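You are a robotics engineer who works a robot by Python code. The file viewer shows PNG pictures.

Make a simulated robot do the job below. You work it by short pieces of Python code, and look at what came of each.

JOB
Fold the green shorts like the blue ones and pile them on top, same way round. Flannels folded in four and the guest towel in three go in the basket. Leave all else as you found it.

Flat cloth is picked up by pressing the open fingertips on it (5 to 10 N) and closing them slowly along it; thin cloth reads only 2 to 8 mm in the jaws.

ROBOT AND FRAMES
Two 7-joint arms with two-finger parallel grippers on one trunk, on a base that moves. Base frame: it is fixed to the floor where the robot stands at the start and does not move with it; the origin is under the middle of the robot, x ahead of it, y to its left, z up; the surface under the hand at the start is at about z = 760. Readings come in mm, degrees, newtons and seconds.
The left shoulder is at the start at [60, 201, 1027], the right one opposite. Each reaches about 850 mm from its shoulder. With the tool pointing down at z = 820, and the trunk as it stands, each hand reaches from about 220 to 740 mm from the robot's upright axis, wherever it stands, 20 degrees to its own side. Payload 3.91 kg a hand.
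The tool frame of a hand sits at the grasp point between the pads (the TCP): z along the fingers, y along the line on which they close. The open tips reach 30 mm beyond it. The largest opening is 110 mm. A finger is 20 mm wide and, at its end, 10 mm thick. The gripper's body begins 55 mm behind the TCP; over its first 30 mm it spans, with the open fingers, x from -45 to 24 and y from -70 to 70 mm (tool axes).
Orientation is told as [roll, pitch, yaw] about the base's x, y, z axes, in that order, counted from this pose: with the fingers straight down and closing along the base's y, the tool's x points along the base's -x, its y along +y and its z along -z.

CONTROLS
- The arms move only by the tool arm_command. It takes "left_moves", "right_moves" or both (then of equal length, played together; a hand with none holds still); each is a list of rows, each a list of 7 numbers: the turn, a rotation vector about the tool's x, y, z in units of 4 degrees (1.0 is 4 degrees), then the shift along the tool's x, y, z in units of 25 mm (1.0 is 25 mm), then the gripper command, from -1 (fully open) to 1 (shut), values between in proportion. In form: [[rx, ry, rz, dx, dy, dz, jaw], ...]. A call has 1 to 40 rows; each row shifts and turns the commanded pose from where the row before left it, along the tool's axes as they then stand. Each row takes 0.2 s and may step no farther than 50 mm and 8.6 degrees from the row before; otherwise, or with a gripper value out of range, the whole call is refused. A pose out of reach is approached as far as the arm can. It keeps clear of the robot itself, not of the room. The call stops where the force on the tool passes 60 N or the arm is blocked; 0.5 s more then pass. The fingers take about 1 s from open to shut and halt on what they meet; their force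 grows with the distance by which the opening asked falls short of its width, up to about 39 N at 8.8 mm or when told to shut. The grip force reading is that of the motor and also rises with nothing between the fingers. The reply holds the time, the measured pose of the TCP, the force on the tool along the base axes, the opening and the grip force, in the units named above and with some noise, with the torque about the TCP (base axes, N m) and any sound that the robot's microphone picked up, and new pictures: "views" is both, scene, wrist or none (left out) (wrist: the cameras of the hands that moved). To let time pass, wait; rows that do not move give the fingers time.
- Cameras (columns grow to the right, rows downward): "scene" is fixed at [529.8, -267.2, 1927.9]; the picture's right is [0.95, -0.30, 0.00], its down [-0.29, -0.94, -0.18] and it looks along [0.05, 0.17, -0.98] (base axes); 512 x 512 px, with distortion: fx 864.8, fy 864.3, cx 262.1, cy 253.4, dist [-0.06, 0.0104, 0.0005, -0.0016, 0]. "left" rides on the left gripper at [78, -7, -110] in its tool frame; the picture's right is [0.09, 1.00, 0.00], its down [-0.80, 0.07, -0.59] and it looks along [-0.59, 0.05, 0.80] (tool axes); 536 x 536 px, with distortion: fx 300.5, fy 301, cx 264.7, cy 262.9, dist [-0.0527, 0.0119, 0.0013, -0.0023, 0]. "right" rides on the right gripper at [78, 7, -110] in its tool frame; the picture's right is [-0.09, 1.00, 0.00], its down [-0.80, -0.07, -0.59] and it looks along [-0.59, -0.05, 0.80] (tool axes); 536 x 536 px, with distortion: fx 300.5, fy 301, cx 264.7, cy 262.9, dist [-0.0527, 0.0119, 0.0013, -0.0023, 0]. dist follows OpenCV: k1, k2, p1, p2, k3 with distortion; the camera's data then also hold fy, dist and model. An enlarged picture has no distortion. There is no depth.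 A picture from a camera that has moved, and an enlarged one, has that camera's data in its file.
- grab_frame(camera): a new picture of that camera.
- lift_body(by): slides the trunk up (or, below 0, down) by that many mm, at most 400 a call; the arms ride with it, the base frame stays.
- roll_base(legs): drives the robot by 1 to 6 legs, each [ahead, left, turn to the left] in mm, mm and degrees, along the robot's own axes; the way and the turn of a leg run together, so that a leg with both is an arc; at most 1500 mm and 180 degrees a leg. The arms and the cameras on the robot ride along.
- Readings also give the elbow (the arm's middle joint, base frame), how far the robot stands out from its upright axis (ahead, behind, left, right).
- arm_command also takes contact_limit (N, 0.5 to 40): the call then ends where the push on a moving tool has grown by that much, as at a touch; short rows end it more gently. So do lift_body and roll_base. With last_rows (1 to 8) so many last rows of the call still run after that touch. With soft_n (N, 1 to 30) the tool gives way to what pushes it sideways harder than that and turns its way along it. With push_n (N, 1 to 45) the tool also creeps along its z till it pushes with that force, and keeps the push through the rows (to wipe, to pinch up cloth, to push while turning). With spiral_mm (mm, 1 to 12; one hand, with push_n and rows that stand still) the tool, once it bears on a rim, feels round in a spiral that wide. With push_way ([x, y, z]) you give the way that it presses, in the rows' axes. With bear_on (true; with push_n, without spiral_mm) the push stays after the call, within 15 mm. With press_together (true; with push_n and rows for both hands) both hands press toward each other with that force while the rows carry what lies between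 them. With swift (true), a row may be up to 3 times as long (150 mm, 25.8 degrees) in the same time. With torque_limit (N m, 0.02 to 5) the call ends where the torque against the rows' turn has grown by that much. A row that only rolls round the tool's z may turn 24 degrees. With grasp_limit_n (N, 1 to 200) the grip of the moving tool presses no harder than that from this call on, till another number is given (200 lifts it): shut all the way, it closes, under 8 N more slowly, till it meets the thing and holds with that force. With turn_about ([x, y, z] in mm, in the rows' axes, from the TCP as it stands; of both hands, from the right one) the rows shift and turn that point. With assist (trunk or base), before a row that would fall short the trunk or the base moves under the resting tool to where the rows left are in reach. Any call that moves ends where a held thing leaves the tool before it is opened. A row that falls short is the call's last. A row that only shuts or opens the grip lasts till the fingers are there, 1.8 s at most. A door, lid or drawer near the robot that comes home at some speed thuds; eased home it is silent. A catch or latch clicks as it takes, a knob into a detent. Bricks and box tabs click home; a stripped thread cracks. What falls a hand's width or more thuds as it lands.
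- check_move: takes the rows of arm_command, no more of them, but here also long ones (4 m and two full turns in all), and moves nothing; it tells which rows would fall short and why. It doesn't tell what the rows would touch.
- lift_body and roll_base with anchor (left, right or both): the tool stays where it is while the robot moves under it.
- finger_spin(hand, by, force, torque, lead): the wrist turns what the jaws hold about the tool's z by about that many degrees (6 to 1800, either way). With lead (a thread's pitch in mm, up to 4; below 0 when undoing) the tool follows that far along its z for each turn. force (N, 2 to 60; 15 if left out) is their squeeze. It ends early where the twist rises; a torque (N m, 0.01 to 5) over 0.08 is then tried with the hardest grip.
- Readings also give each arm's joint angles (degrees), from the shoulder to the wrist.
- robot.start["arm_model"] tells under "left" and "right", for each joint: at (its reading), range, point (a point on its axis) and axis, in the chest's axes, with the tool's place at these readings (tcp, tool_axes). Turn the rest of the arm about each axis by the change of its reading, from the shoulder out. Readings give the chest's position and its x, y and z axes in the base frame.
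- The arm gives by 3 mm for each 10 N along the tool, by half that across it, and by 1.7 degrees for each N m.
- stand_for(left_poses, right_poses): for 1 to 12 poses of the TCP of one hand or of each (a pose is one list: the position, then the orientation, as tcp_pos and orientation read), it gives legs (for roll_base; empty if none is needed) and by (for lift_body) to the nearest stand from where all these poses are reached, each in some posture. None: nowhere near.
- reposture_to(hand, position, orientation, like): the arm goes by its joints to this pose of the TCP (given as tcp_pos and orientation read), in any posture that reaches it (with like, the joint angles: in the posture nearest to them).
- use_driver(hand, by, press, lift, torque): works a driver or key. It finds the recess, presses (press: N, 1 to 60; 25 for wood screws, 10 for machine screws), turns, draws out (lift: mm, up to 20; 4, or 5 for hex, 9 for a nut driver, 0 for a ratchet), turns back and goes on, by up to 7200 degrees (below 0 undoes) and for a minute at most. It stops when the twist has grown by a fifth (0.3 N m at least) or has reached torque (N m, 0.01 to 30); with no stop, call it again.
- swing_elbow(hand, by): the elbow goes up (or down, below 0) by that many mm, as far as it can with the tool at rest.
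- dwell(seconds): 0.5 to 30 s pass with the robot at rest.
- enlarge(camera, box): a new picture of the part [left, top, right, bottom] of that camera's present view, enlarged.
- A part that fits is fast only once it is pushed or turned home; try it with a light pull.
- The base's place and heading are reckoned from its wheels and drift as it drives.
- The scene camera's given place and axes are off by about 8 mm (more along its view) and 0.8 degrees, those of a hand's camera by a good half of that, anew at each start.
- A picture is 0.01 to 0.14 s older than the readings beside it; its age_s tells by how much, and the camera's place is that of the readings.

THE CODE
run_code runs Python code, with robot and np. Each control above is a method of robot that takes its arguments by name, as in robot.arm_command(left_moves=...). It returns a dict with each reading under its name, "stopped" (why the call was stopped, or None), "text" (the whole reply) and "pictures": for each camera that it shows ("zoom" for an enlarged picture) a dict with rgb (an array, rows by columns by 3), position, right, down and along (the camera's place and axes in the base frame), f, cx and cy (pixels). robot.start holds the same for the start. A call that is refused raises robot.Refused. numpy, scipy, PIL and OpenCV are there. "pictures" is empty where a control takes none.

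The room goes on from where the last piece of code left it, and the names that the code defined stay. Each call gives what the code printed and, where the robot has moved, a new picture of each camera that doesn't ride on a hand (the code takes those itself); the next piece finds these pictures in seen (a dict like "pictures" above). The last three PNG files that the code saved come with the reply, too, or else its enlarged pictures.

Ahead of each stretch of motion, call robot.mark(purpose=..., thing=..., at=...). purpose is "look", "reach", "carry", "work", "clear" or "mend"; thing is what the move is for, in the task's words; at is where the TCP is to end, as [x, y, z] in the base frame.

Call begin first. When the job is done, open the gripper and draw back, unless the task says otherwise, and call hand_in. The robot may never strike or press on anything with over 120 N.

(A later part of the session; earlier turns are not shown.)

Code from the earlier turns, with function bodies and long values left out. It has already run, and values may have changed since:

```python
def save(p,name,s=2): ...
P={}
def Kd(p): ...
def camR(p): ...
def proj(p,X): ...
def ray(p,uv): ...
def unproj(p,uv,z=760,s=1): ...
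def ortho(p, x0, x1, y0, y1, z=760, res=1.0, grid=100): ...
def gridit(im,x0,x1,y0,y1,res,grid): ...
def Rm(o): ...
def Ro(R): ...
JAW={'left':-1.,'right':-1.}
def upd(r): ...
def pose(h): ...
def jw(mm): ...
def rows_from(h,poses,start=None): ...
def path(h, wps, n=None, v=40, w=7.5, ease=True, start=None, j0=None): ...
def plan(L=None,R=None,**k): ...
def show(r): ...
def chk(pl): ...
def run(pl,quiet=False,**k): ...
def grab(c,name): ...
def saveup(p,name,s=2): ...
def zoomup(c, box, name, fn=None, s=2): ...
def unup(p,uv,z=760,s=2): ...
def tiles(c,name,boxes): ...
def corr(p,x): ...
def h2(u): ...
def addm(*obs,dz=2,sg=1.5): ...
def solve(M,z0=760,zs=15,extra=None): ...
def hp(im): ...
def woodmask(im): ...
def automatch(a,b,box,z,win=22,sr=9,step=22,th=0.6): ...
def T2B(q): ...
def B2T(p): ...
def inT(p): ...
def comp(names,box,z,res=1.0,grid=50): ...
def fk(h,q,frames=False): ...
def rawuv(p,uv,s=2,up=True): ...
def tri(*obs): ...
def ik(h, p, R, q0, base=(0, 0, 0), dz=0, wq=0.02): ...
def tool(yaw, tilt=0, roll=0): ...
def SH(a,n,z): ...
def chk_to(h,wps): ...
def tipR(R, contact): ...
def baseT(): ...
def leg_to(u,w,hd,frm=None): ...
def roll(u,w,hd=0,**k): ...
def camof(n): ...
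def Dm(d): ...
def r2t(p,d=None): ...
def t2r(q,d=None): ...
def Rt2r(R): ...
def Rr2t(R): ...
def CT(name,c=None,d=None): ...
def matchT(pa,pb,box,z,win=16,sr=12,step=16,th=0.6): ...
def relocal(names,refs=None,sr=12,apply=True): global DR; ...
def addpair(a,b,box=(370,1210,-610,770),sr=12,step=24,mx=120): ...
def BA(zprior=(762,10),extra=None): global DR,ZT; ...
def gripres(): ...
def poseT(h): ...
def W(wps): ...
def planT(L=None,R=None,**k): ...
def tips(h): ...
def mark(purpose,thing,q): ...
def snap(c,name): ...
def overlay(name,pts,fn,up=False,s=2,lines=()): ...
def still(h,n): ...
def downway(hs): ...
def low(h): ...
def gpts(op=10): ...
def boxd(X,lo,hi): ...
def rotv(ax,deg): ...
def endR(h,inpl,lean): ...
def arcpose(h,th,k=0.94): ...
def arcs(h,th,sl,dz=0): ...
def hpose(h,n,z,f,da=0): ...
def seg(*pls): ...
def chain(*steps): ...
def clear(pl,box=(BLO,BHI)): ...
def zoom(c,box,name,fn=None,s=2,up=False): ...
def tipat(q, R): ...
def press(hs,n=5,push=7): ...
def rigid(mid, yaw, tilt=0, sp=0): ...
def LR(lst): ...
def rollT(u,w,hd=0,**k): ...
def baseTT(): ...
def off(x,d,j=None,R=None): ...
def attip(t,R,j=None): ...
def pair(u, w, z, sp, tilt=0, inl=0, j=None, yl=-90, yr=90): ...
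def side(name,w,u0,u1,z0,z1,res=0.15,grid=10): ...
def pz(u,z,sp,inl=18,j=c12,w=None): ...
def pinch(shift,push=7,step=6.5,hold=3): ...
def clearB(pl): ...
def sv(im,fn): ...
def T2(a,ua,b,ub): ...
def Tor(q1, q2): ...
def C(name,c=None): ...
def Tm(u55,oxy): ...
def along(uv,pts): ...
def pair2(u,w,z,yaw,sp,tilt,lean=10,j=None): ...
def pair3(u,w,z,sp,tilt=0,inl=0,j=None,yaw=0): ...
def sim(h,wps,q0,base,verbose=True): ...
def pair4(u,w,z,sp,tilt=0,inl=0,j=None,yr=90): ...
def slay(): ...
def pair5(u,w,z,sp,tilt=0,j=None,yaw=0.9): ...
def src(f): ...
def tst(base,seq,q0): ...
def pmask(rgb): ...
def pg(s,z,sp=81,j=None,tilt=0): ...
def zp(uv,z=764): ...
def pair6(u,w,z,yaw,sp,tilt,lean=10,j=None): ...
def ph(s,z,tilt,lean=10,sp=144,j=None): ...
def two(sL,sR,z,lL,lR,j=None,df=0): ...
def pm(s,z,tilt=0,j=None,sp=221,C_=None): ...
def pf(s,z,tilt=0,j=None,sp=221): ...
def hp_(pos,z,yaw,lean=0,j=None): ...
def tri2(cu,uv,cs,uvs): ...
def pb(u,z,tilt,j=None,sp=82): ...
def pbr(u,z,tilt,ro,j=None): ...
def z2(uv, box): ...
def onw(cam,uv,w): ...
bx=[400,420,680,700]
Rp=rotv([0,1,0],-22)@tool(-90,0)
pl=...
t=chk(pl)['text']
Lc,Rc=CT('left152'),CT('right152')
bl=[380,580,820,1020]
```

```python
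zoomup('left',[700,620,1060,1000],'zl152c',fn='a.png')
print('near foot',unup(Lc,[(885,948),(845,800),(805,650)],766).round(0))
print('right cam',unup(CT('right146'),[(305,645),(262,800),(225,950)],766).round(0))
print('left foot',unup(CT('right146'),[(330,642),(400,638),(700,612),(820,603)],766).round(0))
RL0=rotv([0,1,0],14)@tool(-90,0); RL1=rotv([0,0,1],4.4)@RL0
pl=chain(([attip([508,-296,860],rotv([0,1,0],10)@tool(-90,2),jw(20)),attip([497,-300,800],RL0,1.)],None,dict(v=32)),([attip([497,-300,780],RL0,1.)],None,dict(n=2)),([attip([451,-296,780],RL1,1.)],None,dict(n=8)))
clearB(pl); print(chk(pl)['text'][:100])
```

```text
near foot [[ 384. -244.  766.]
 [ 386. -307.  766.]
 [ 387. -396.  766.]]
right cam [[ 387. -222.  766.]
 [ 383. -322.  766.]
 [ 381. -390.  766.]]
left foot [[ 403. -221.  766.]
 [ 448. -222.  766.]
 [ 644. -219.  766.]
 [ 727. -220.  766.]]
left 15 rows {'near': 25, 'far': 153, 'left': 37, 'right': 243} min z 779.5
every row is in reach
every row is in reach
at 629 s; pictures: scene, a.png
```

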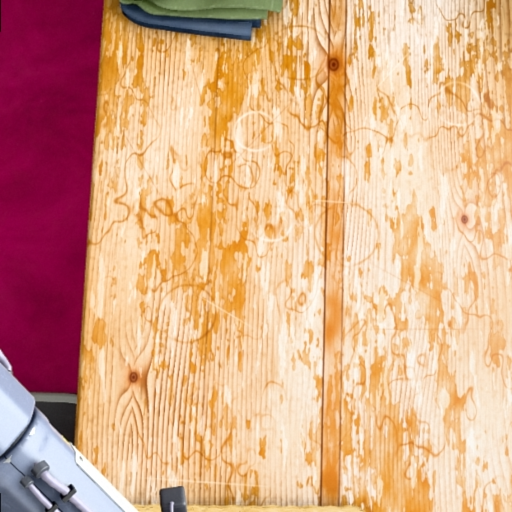

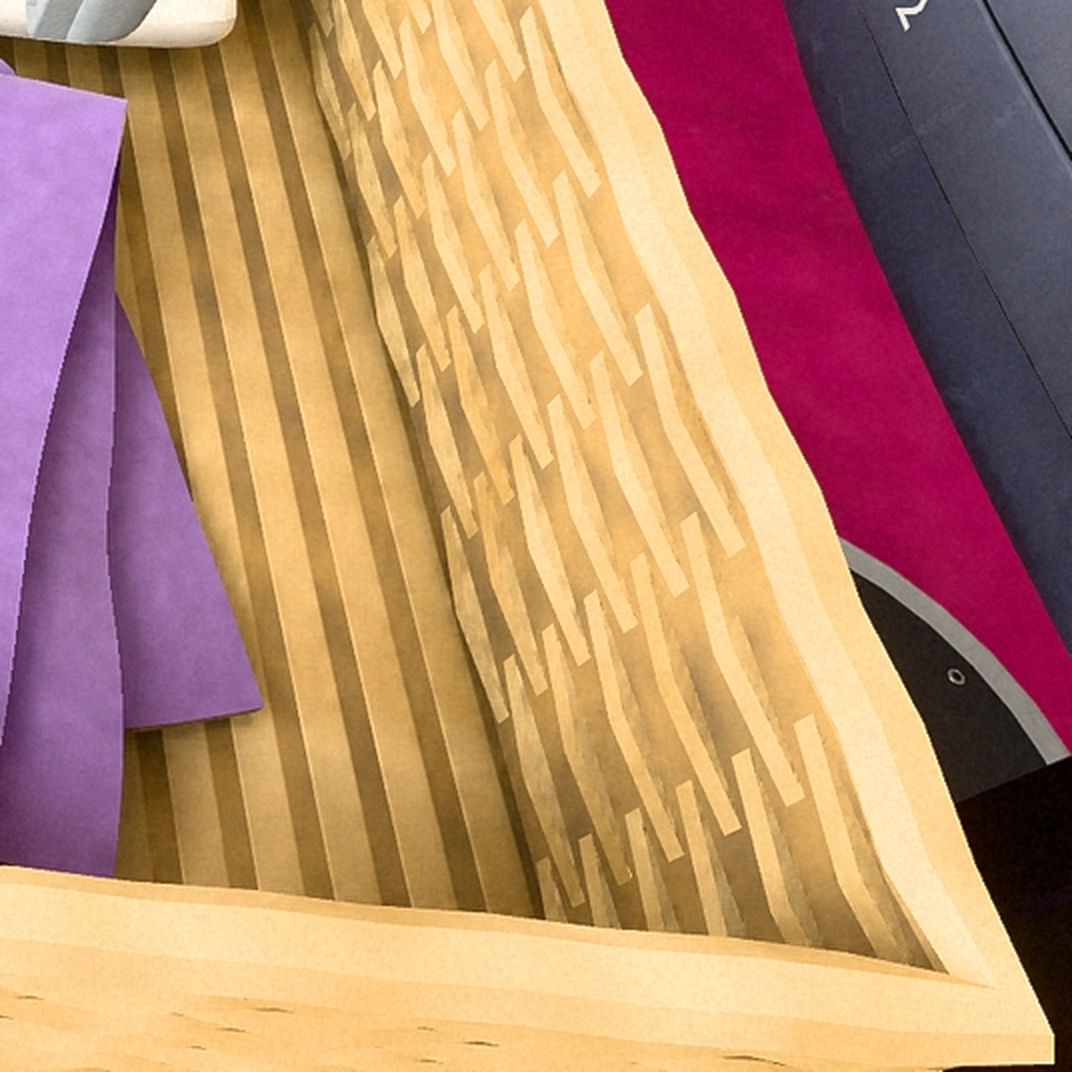

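```python
mark('work','purple flannel',[445,-296,780])
pl=chain(([attip([508,-296,860],rotv([0,1,0],10)@tool(-90,2),jw(20)),attip([497,-300,810],RL0,1.),attip([497,-300,787],RL0,1.)],None,dict(v=30)))
run(pl,quiet=True)
r=press(['left'],n=3,push=4)
snap('left','left153'); saveup(P['left153'],'b.png',2)
zoomup('right',[400,420,680,700],'zr153',fn='c.png')
```

```text
t 631.1 stopped: None
  left [385.9, -453.0, 814.8] [-14.1, 0.2, -108.0] F [0.5, 0.8, 1.8] open 0.0 gf 30.0 J [-16.7, 54.2, 11.3, 101.0, -27.1, 50.8, -39.9] el [391.0, -261.0, 1239.9]
  right [331.1, -629.6, 975.4] [0.4, -8.7, 72.2] F [1.0, 0.2, 0.1] open 43.7 gf 0.0 J [-3.9, 13.5, 5.3, 113.9, -15.1, 55.9, -72.9] el [56.0, -680.0, 1338.0]
  base [24.4, -343.9, -18.8] trunk [-471.0, 119.0] out [490.0, 290.0, 290.0, 380.0]
{'left': (array([ 496.3, -299.5,  785.7]), np.float64(785.7))}
at 631 s; pictures: scene, b.png, c.png
```

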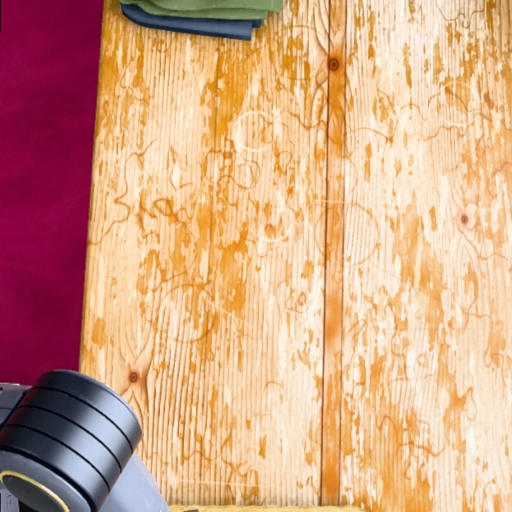

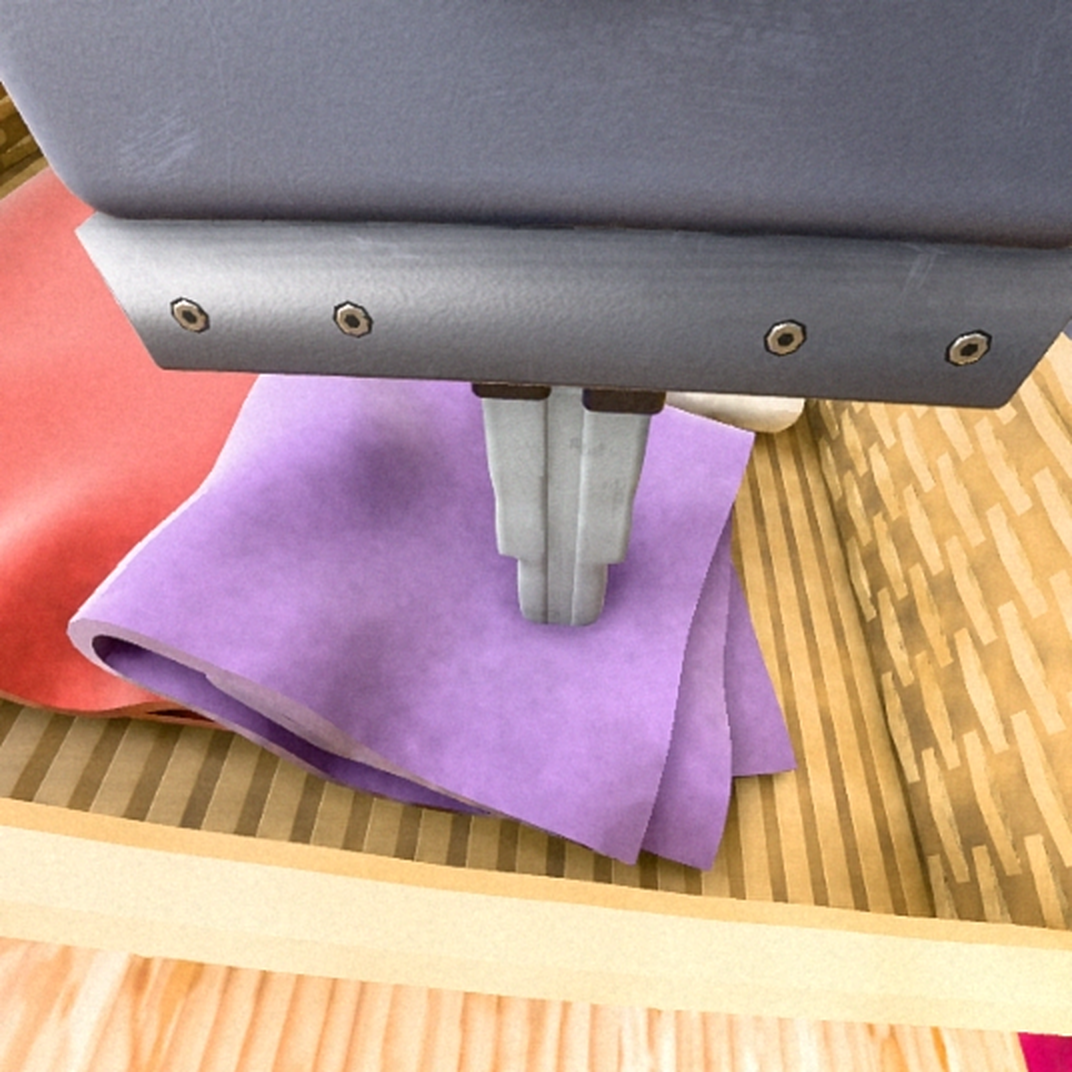

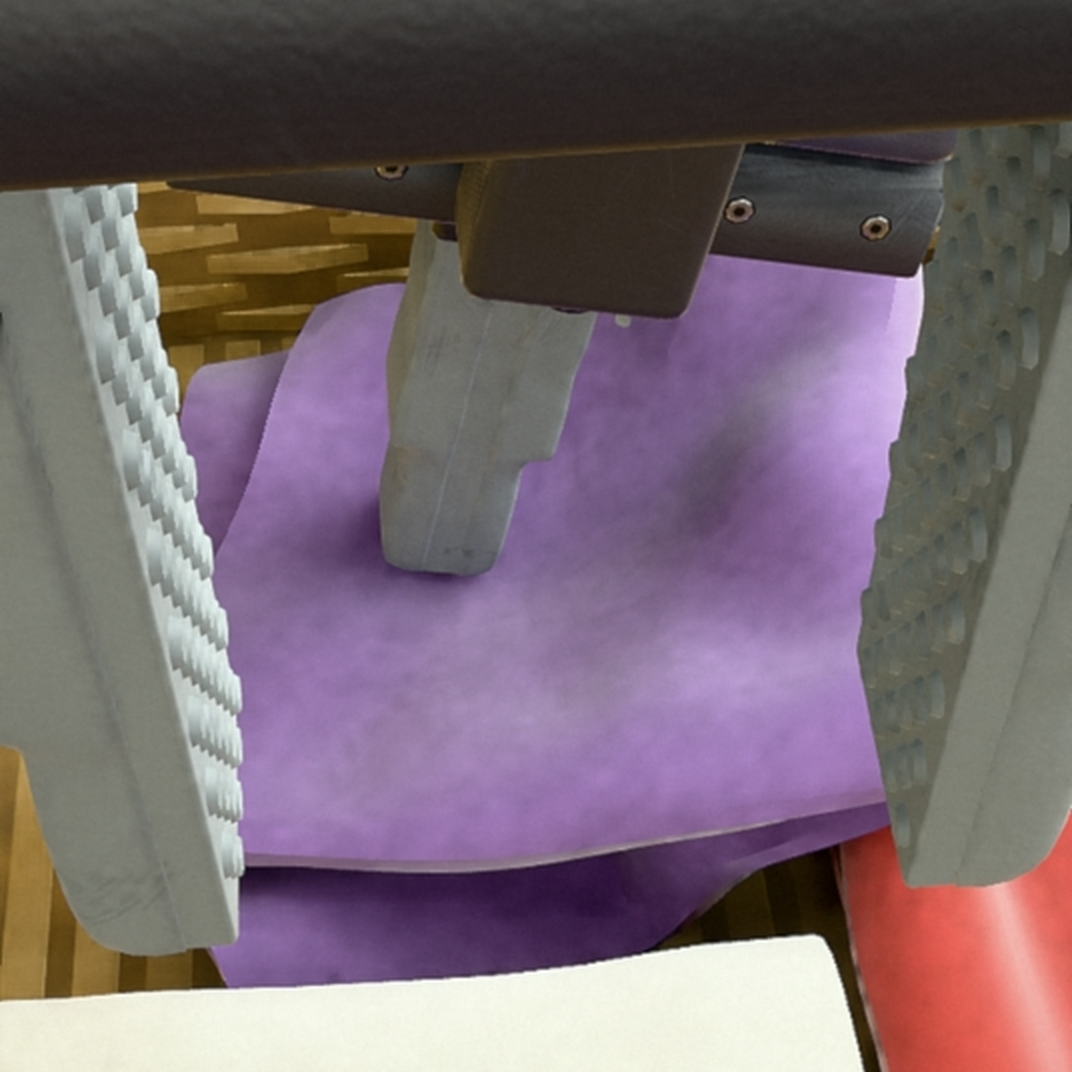

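```python
def slide(h,dv,yaw,n,push):
    Rt=poseT(h)[1]; rows=[]
    for i in range(n):
        rv=Rt.T@np.array([0,0,yaw/n])/4; d=Rt.T@np.array(dv,float)/n/25
        rows.append([*map(float,rv),*map(float,d),float(JAW[h])]); Rt=rotv([0,0,1],yaw/n)@Rt
    r=upd(robot.arm_command(**{h+'_moves':rows},push_n=push,push_way=downway([h]))); show(r); print(tips(h)); return r
slide('left',[-36,3,0],3.5,8,3.5)
snap('left','left154'); saveup(P['left154'],'b.png',2)
zoomup('right',[340,420,680,760],'zr154',fn='c.png')
```

```text
t 633.2 stopped: None
  left [352.9, -438.8, 813.7] [-14.3, 0.3, -104.3] F [1.2, -0.8, 2.5] open 0.0 gf 30.7 J [-18.3, 51.7, 10.4, 108.6, -26.3, 45.4, -34.1] el [380.0, -257.0, 1253.0]
  right [331.0, -629.7, 975.4] [0.4, -8.7, 72.2] F [1.0, 0.1, 0.1] open 43.7 gf 0.0 J [-3.9, 13.5, 5.3, 113.9, -15.1, 55.9, -72.9] el [56.0, -680.0, 1338.0]
  base [24.4, -343.9, -18.8] trunk [-471.0, 119.0] out [450.0, 290.0, 290.0, 380.0]
[ 460.4 -296.5  784.6]
at 633 s; pictures: scene, b.png, c.png
```

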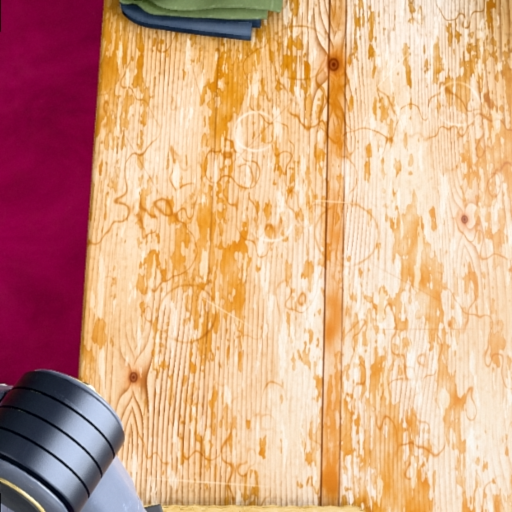

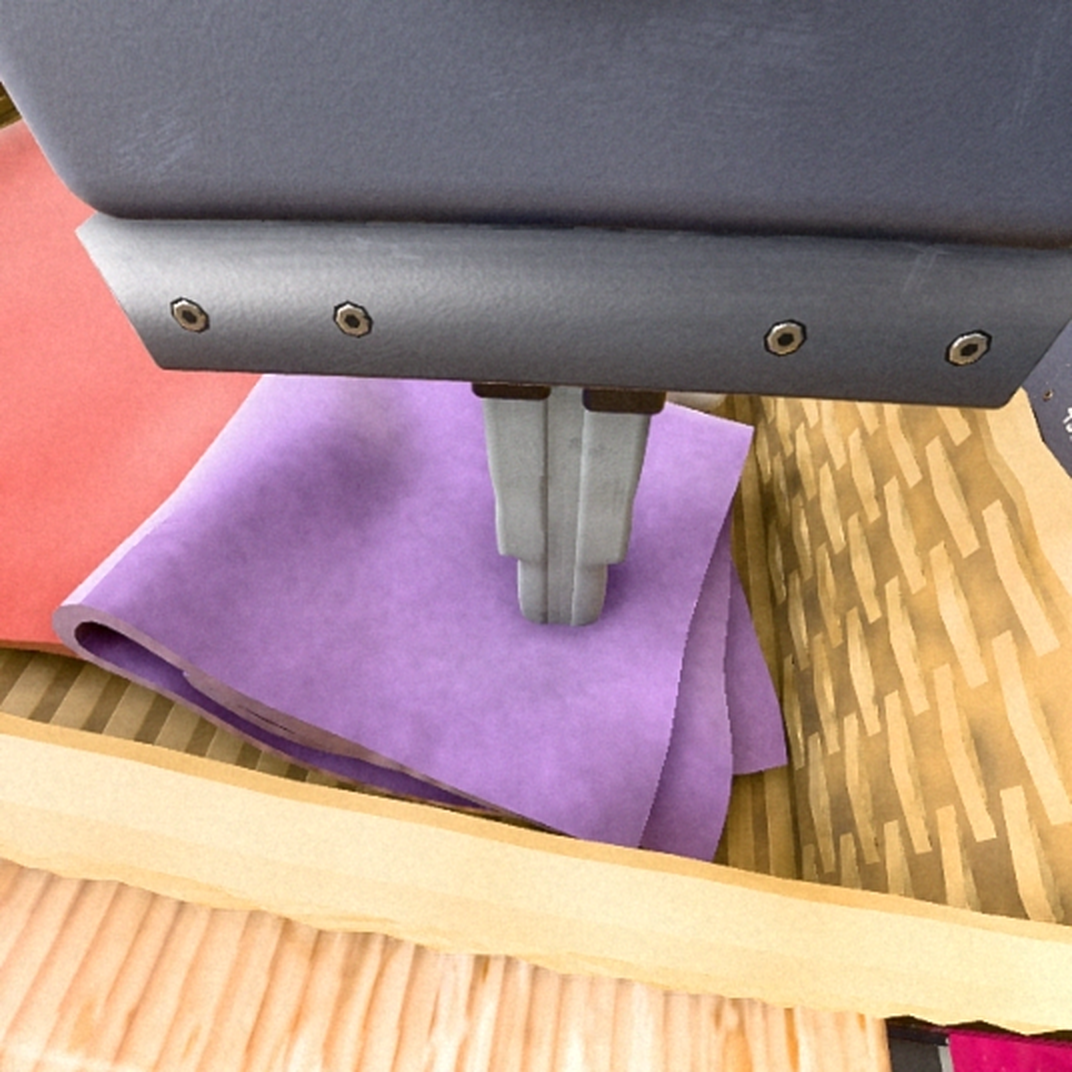

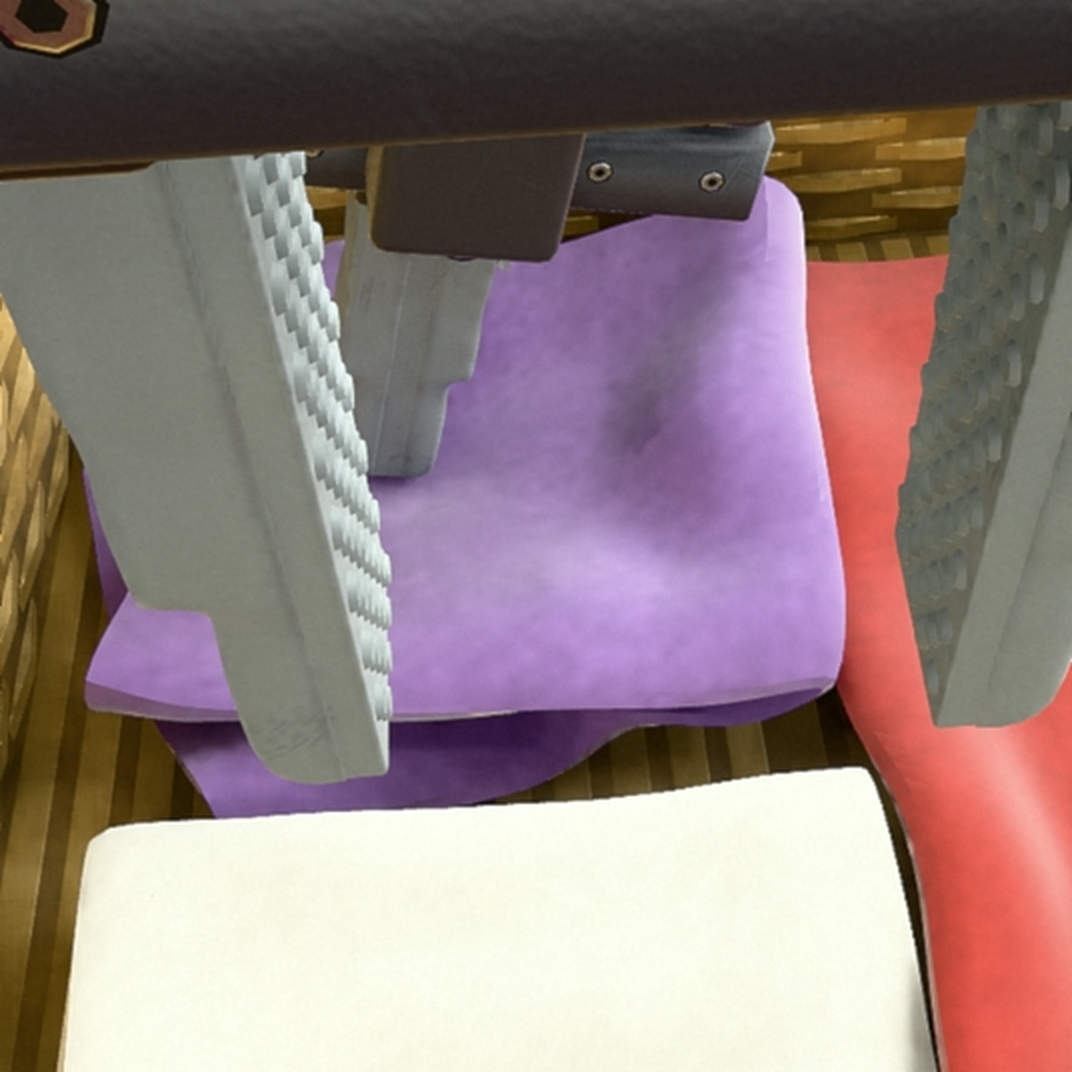

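```python
snap('right','right154'); saveup(P['right154'],'c.png',2)
zoomup('right',[560,420,900,760],'zr154b',fn='a.png')
zoomup('left',[0,520,340,860],'zl154',fn='b.png')
```

```text
at 633 s; pictures: c.png, a.png, b.png
```

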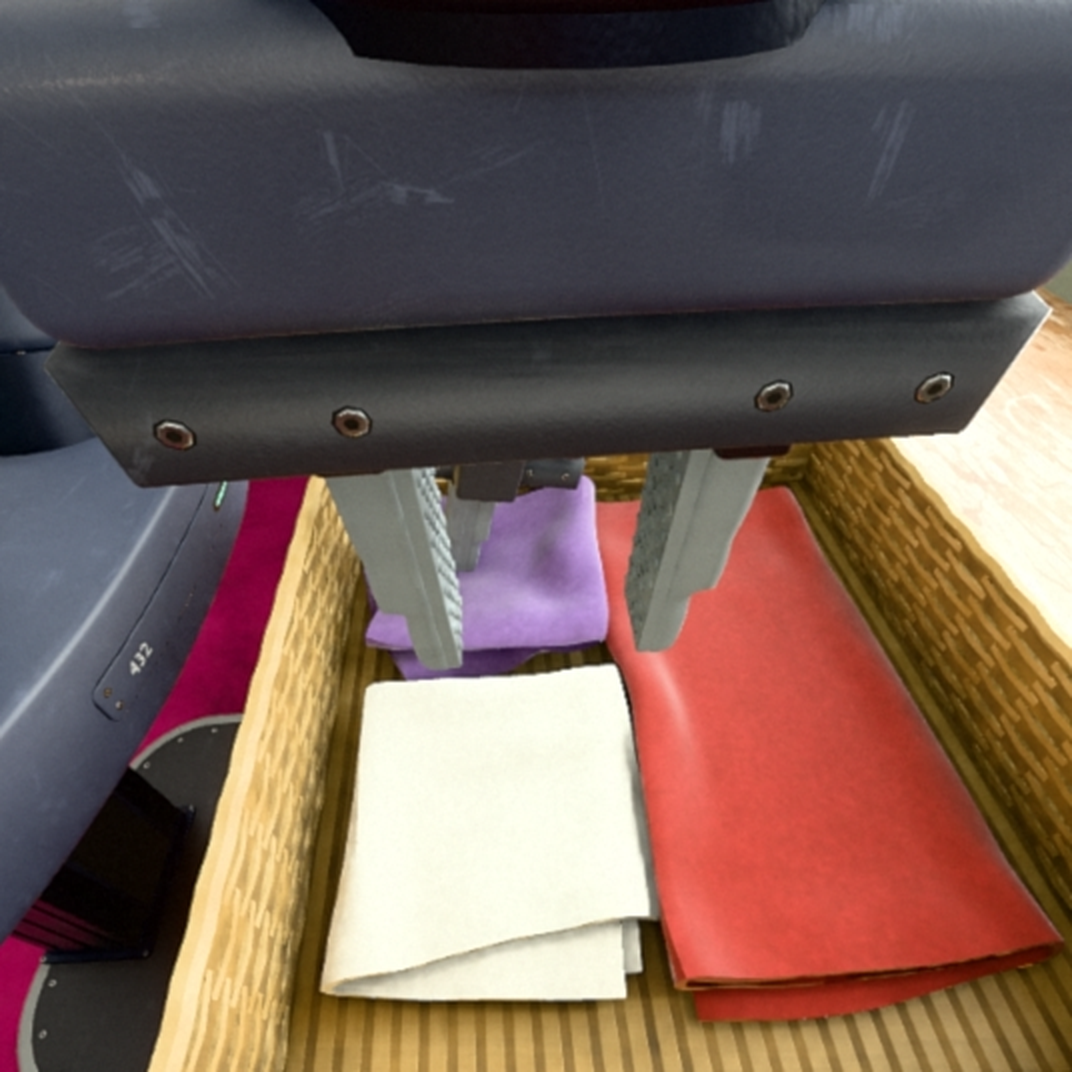

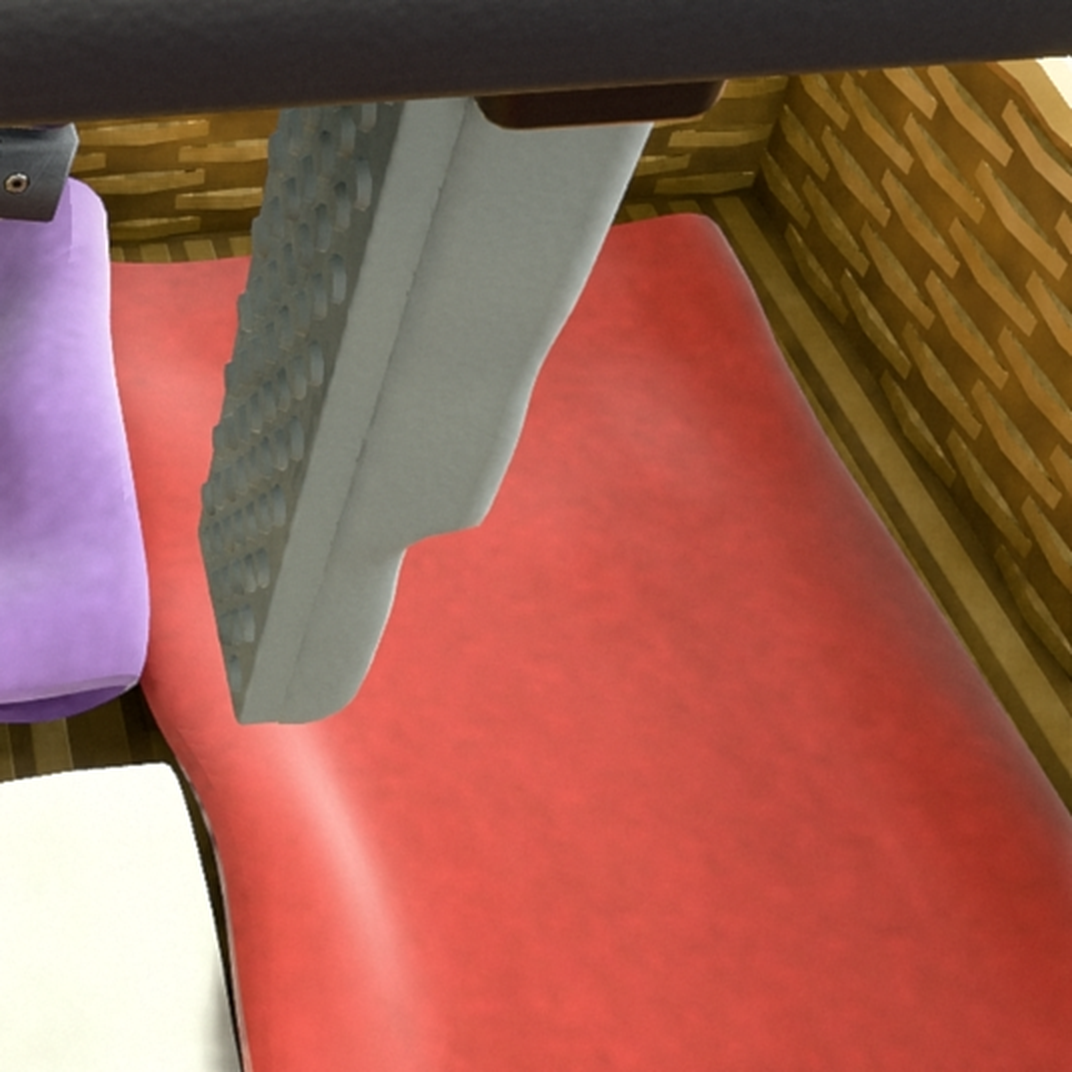

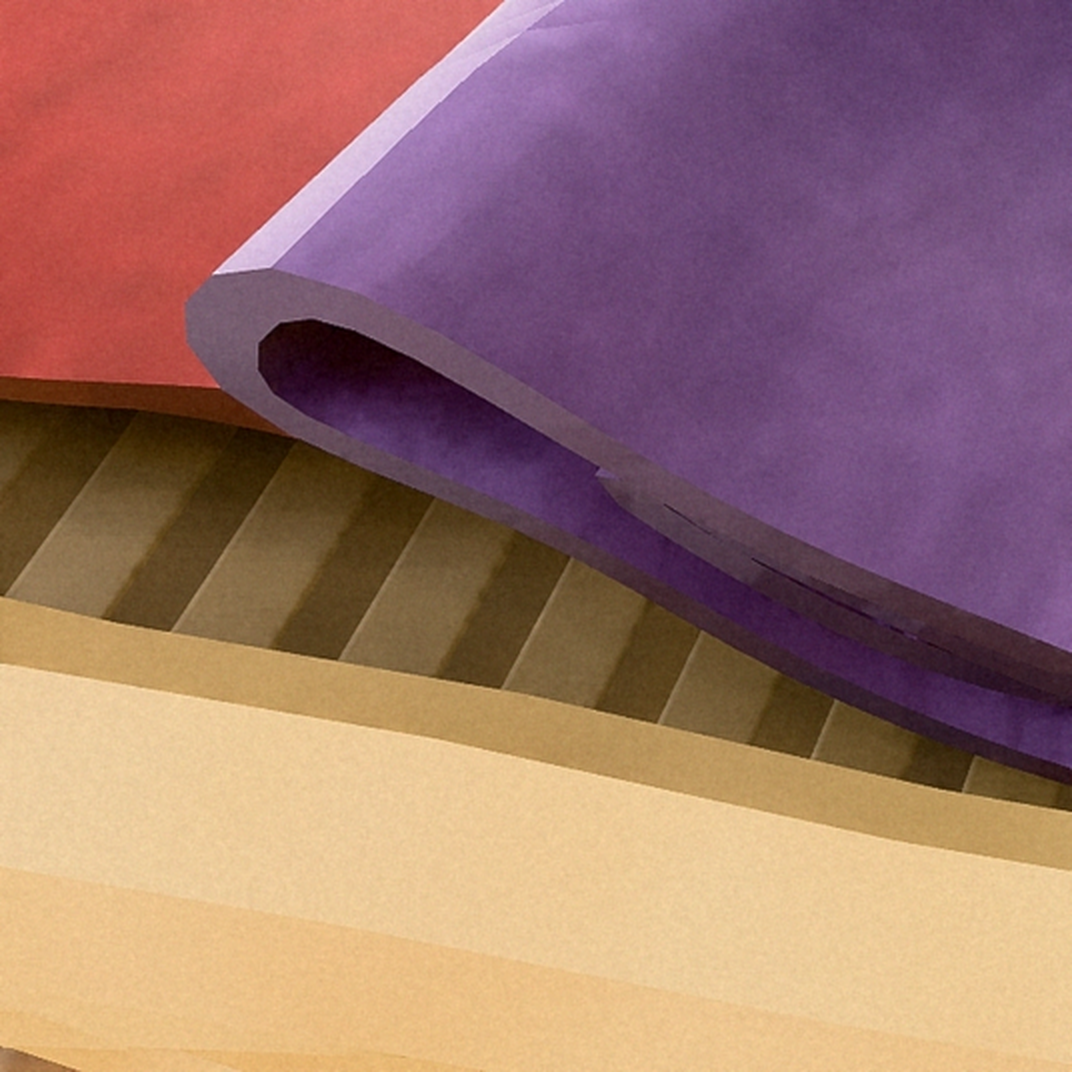

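```python
Lc,Rc=CT('left154'),CT('right154')
print('towel near edge now',unup(Rc,[(607,645),(618,665),(630,690),(640,760)],785).round(0))
print('before',unup(CT('right147'),[(622,645),(624,665),(628,690),(640,760)],785).round(0))
print('apex left',T2(Lc,(55,618),Rc,z2((795,190),[340,420,680,760])))
print('apex right',unup(Rc,(607,632),800).round(0))
print('towel left end',unup(Lc,z2((290,432),[0,520,340,860]),775).round(0))
for nm,uv,z in (('top',(637,862),778),('2nd',(708,868),773),('3rd',(787,765),771),('top-right',(753,427),800)):
    print(nm,unup(Lc,uv,z)[0].round(0))
print('wall foot',unup(Lc,[(790,765),(800,870)],767).round(0))
print('top-right',T2(Lc,(753,427),Rc,(367,640)))
```

```text
towel near edge now [[ 548. -375.  785.]
 [ 552. -389.  785.]
 [ 556. -406.  785.]
 [ 553. -446.  785.]]
before [[ 557. -376.  785.]
 [ 555. -390.  785.]
 [ 554. -406.  785.]
 [ 553. -446.  785.]]
apex left (array([ 555.4, -250. ,  804.7]), [2.0, 2.0])
apex right [[ 547. -377.  800.]]
towel left end [[ 560. -254.  775.]]
top [ 432. -237.  778.]
2nd [ 412. -240.  773.]
3rd [ 388. -269.  771.]
top-right [ 408. -365.  800.]
wall foot [[ 384. -271.  767.]
 [ 384. -244.  767.]]
top-right (array([ 409.6, -366.3,  798.3]), [2.2, 2.2])
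at 633 s; pictures: none, as the robot has not moved
```

```python
slide('left',[-17,1,0],1.0,5,3.5)
snap('left','left155'); saveup(P['left155'],'b.png',2)
snap('right','right155'); saveup(P['right155'],'c.png',2)
zoomup('left',[560,520,920,880],'zl155',fn='a.png')
```

```text
t 634.6 stopped: None
  left [337.2, -433.0, 812.7] [-14.2, 0.3, -103.7] F [1.5, -0.6, 3.5] open 0.0 gf 30.2 J [-19.4, 50.8, 10.2, 111.8, -26.4, 43.0, -31.9] el [375.0, -258.0, 1258.0]
  right [331.0, -629.7, 975.4] [0.4, -8.7, 72.2] F [1.1, 0.1, 0.1] open 43.7 gf 0.0 J [-3.9, 13.5, 5.3, 113.8, -15.1, 55.9, -72.9] el [56.0, -680.0, 1338.0]
  base [24.4, -344.0, -18.8] trunk [-471.0, 119.0] out [440.0, 290.0, 290.0, 380.0]
[ 443.8 -295.8  783.6]
at 635 s; pictures: scene, b.png, c.png, a.png
```

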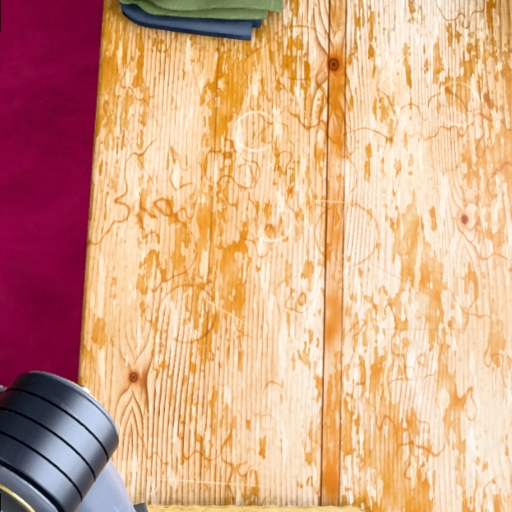

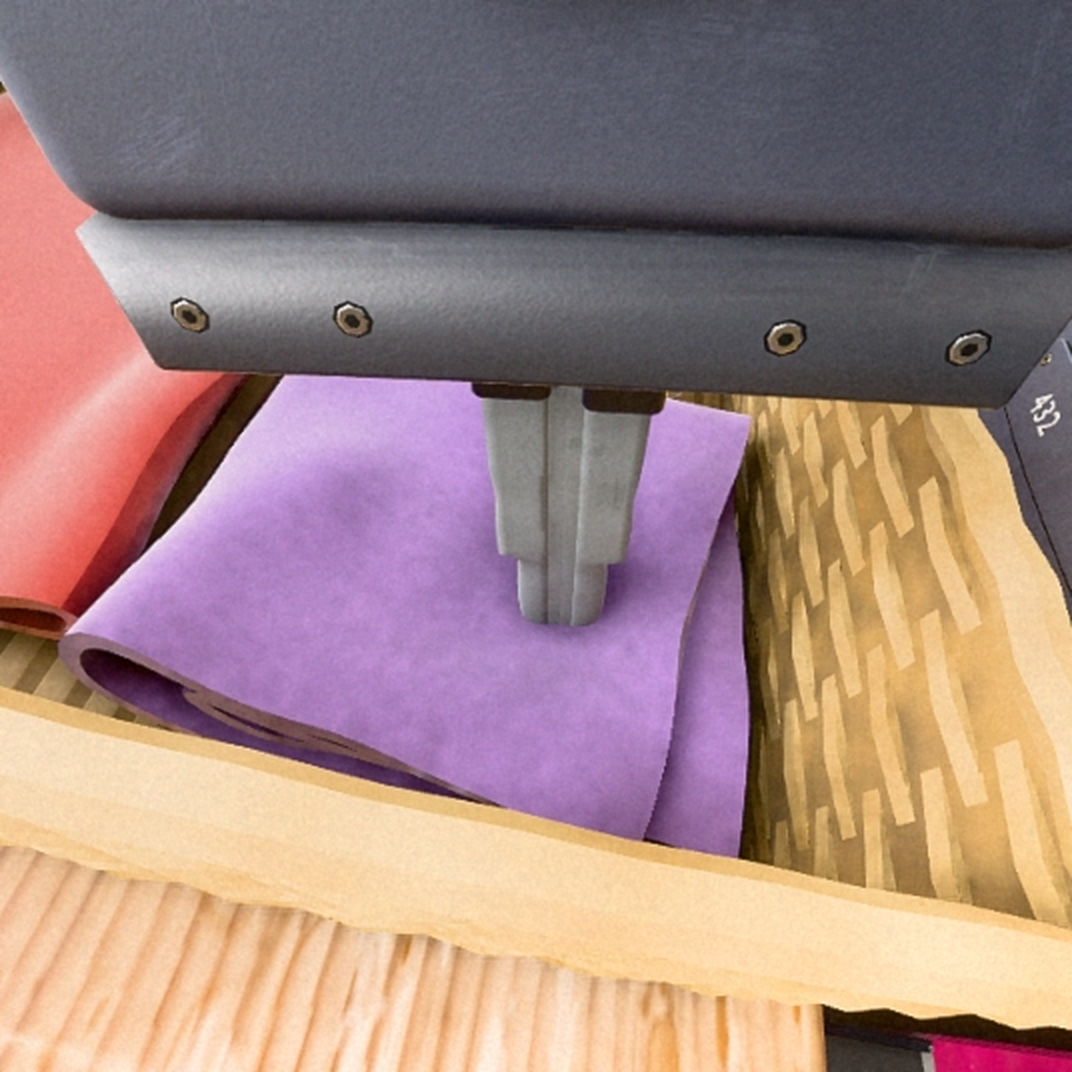

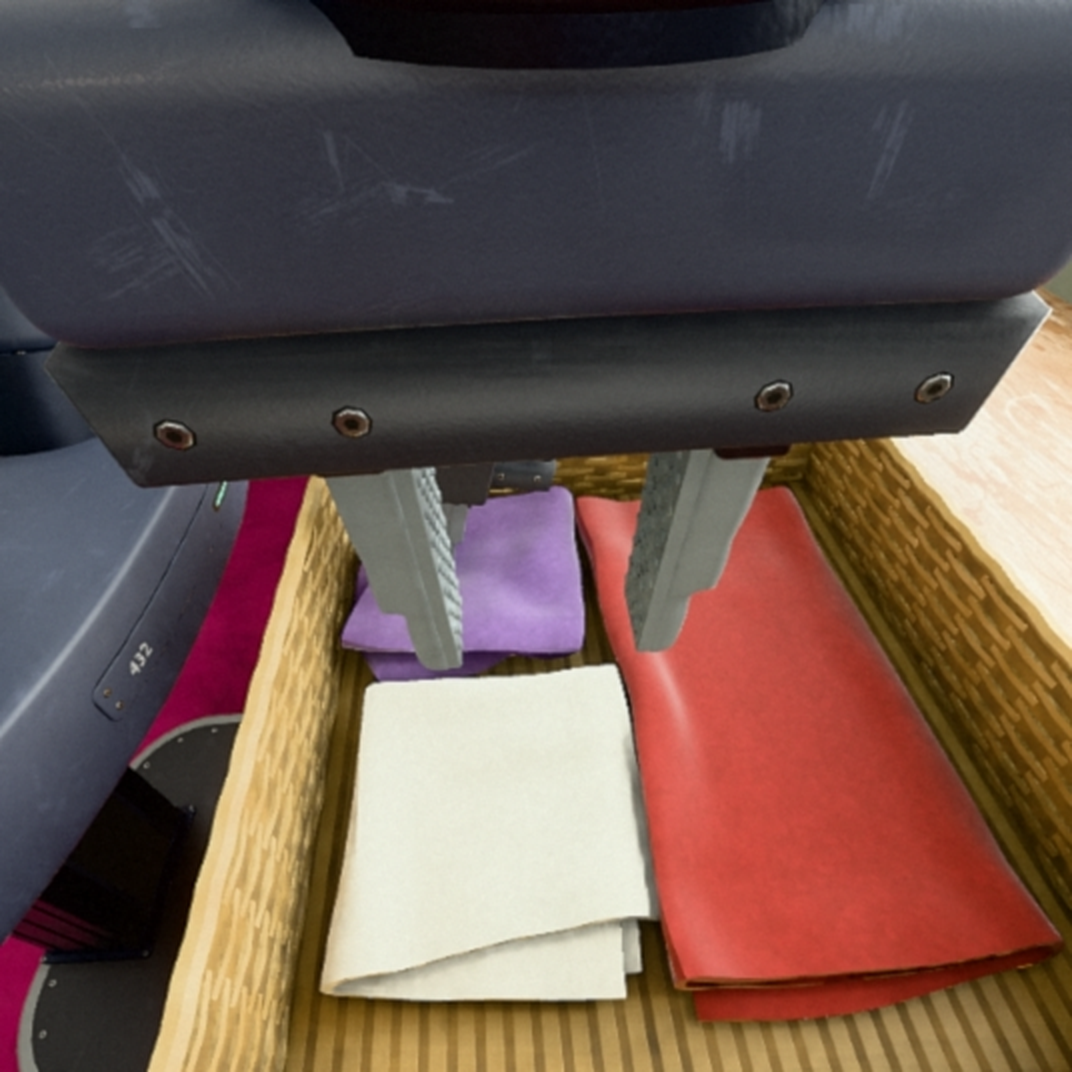

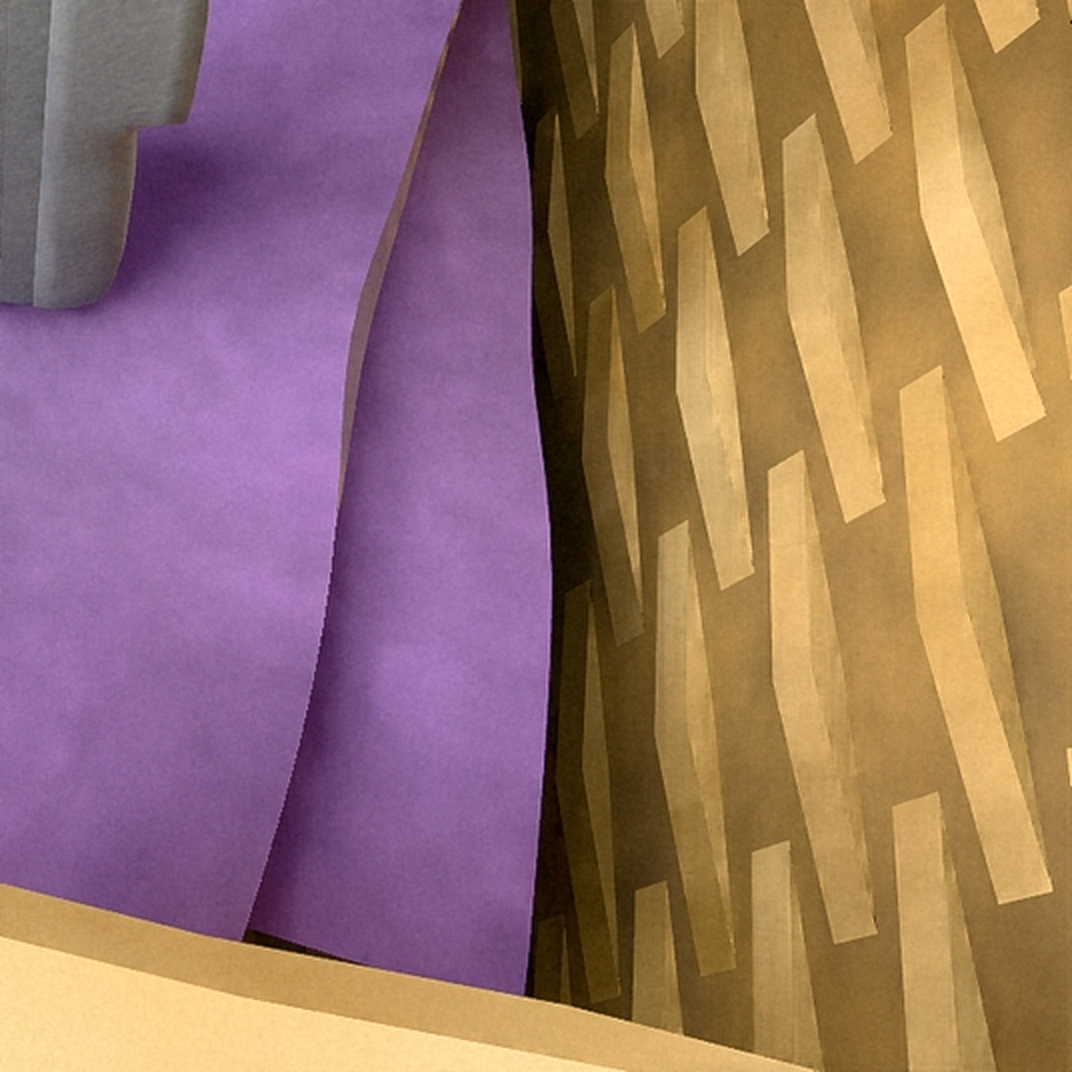

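```python
Rn=poseT('left')[1]; q=tips('left')
pl=chain(([attip([q[0]+2,q[1],815],Rn,1.)],None,dict(n=3)),([attip([465,-292,870],rotv([0,1,0],8)@tool(-90,3),jw(30)),attip([500,-285,945],tool(-90,8),jw(80))],None,dict(v=30)))
clearB(pl); t=chk(pl)['text']; print(t[:100])
mark('clear','purple flannel',[500,-285,945])
run(pl)
snap('left','left156');snap('right','right156')
saveup(P['left156'],'b.png',2)
zoomup('right',[320,420,680,780],'zr156',fn='c.png')
zoomup('left',[400,580,840,1020],'zl156',fn='a.png')
```

```text
left 8 rows {'near': 35, 'far': 202, 'left': 38, 'right': 247} min z 793.5
every row is in reach
every row is in reach
t 636.7 stopped: None
  left [388.2, -433.0, 974.2] [0.0, -8.3, -107.7] F [0.1, 0.2, -0.2] open 79.6 gf 0.1 J [-15.7, 25.3, 18.0, 110.1, -21.9, 54.1, -42.4] el [297.0, -151.0, 1328.0]
  right [331.2, -629.5, 975.5] [0.4, -8.7, 72.2] F [1.1, 0.1, 0.0] open 43.7 gf 0.0 J [-3.9, 13.6, 5.3, 113.8, -15.1, 55.9, -72.9] el [57.0, -680.0, 1338.0]
  base [24.4, -344.0, -18.8] trunk [-472.0, 118.0] out [440.0, 290.0, 340.0, 380.0]
at 637 s; pictures: scene, b.png, c.png, a.png
```

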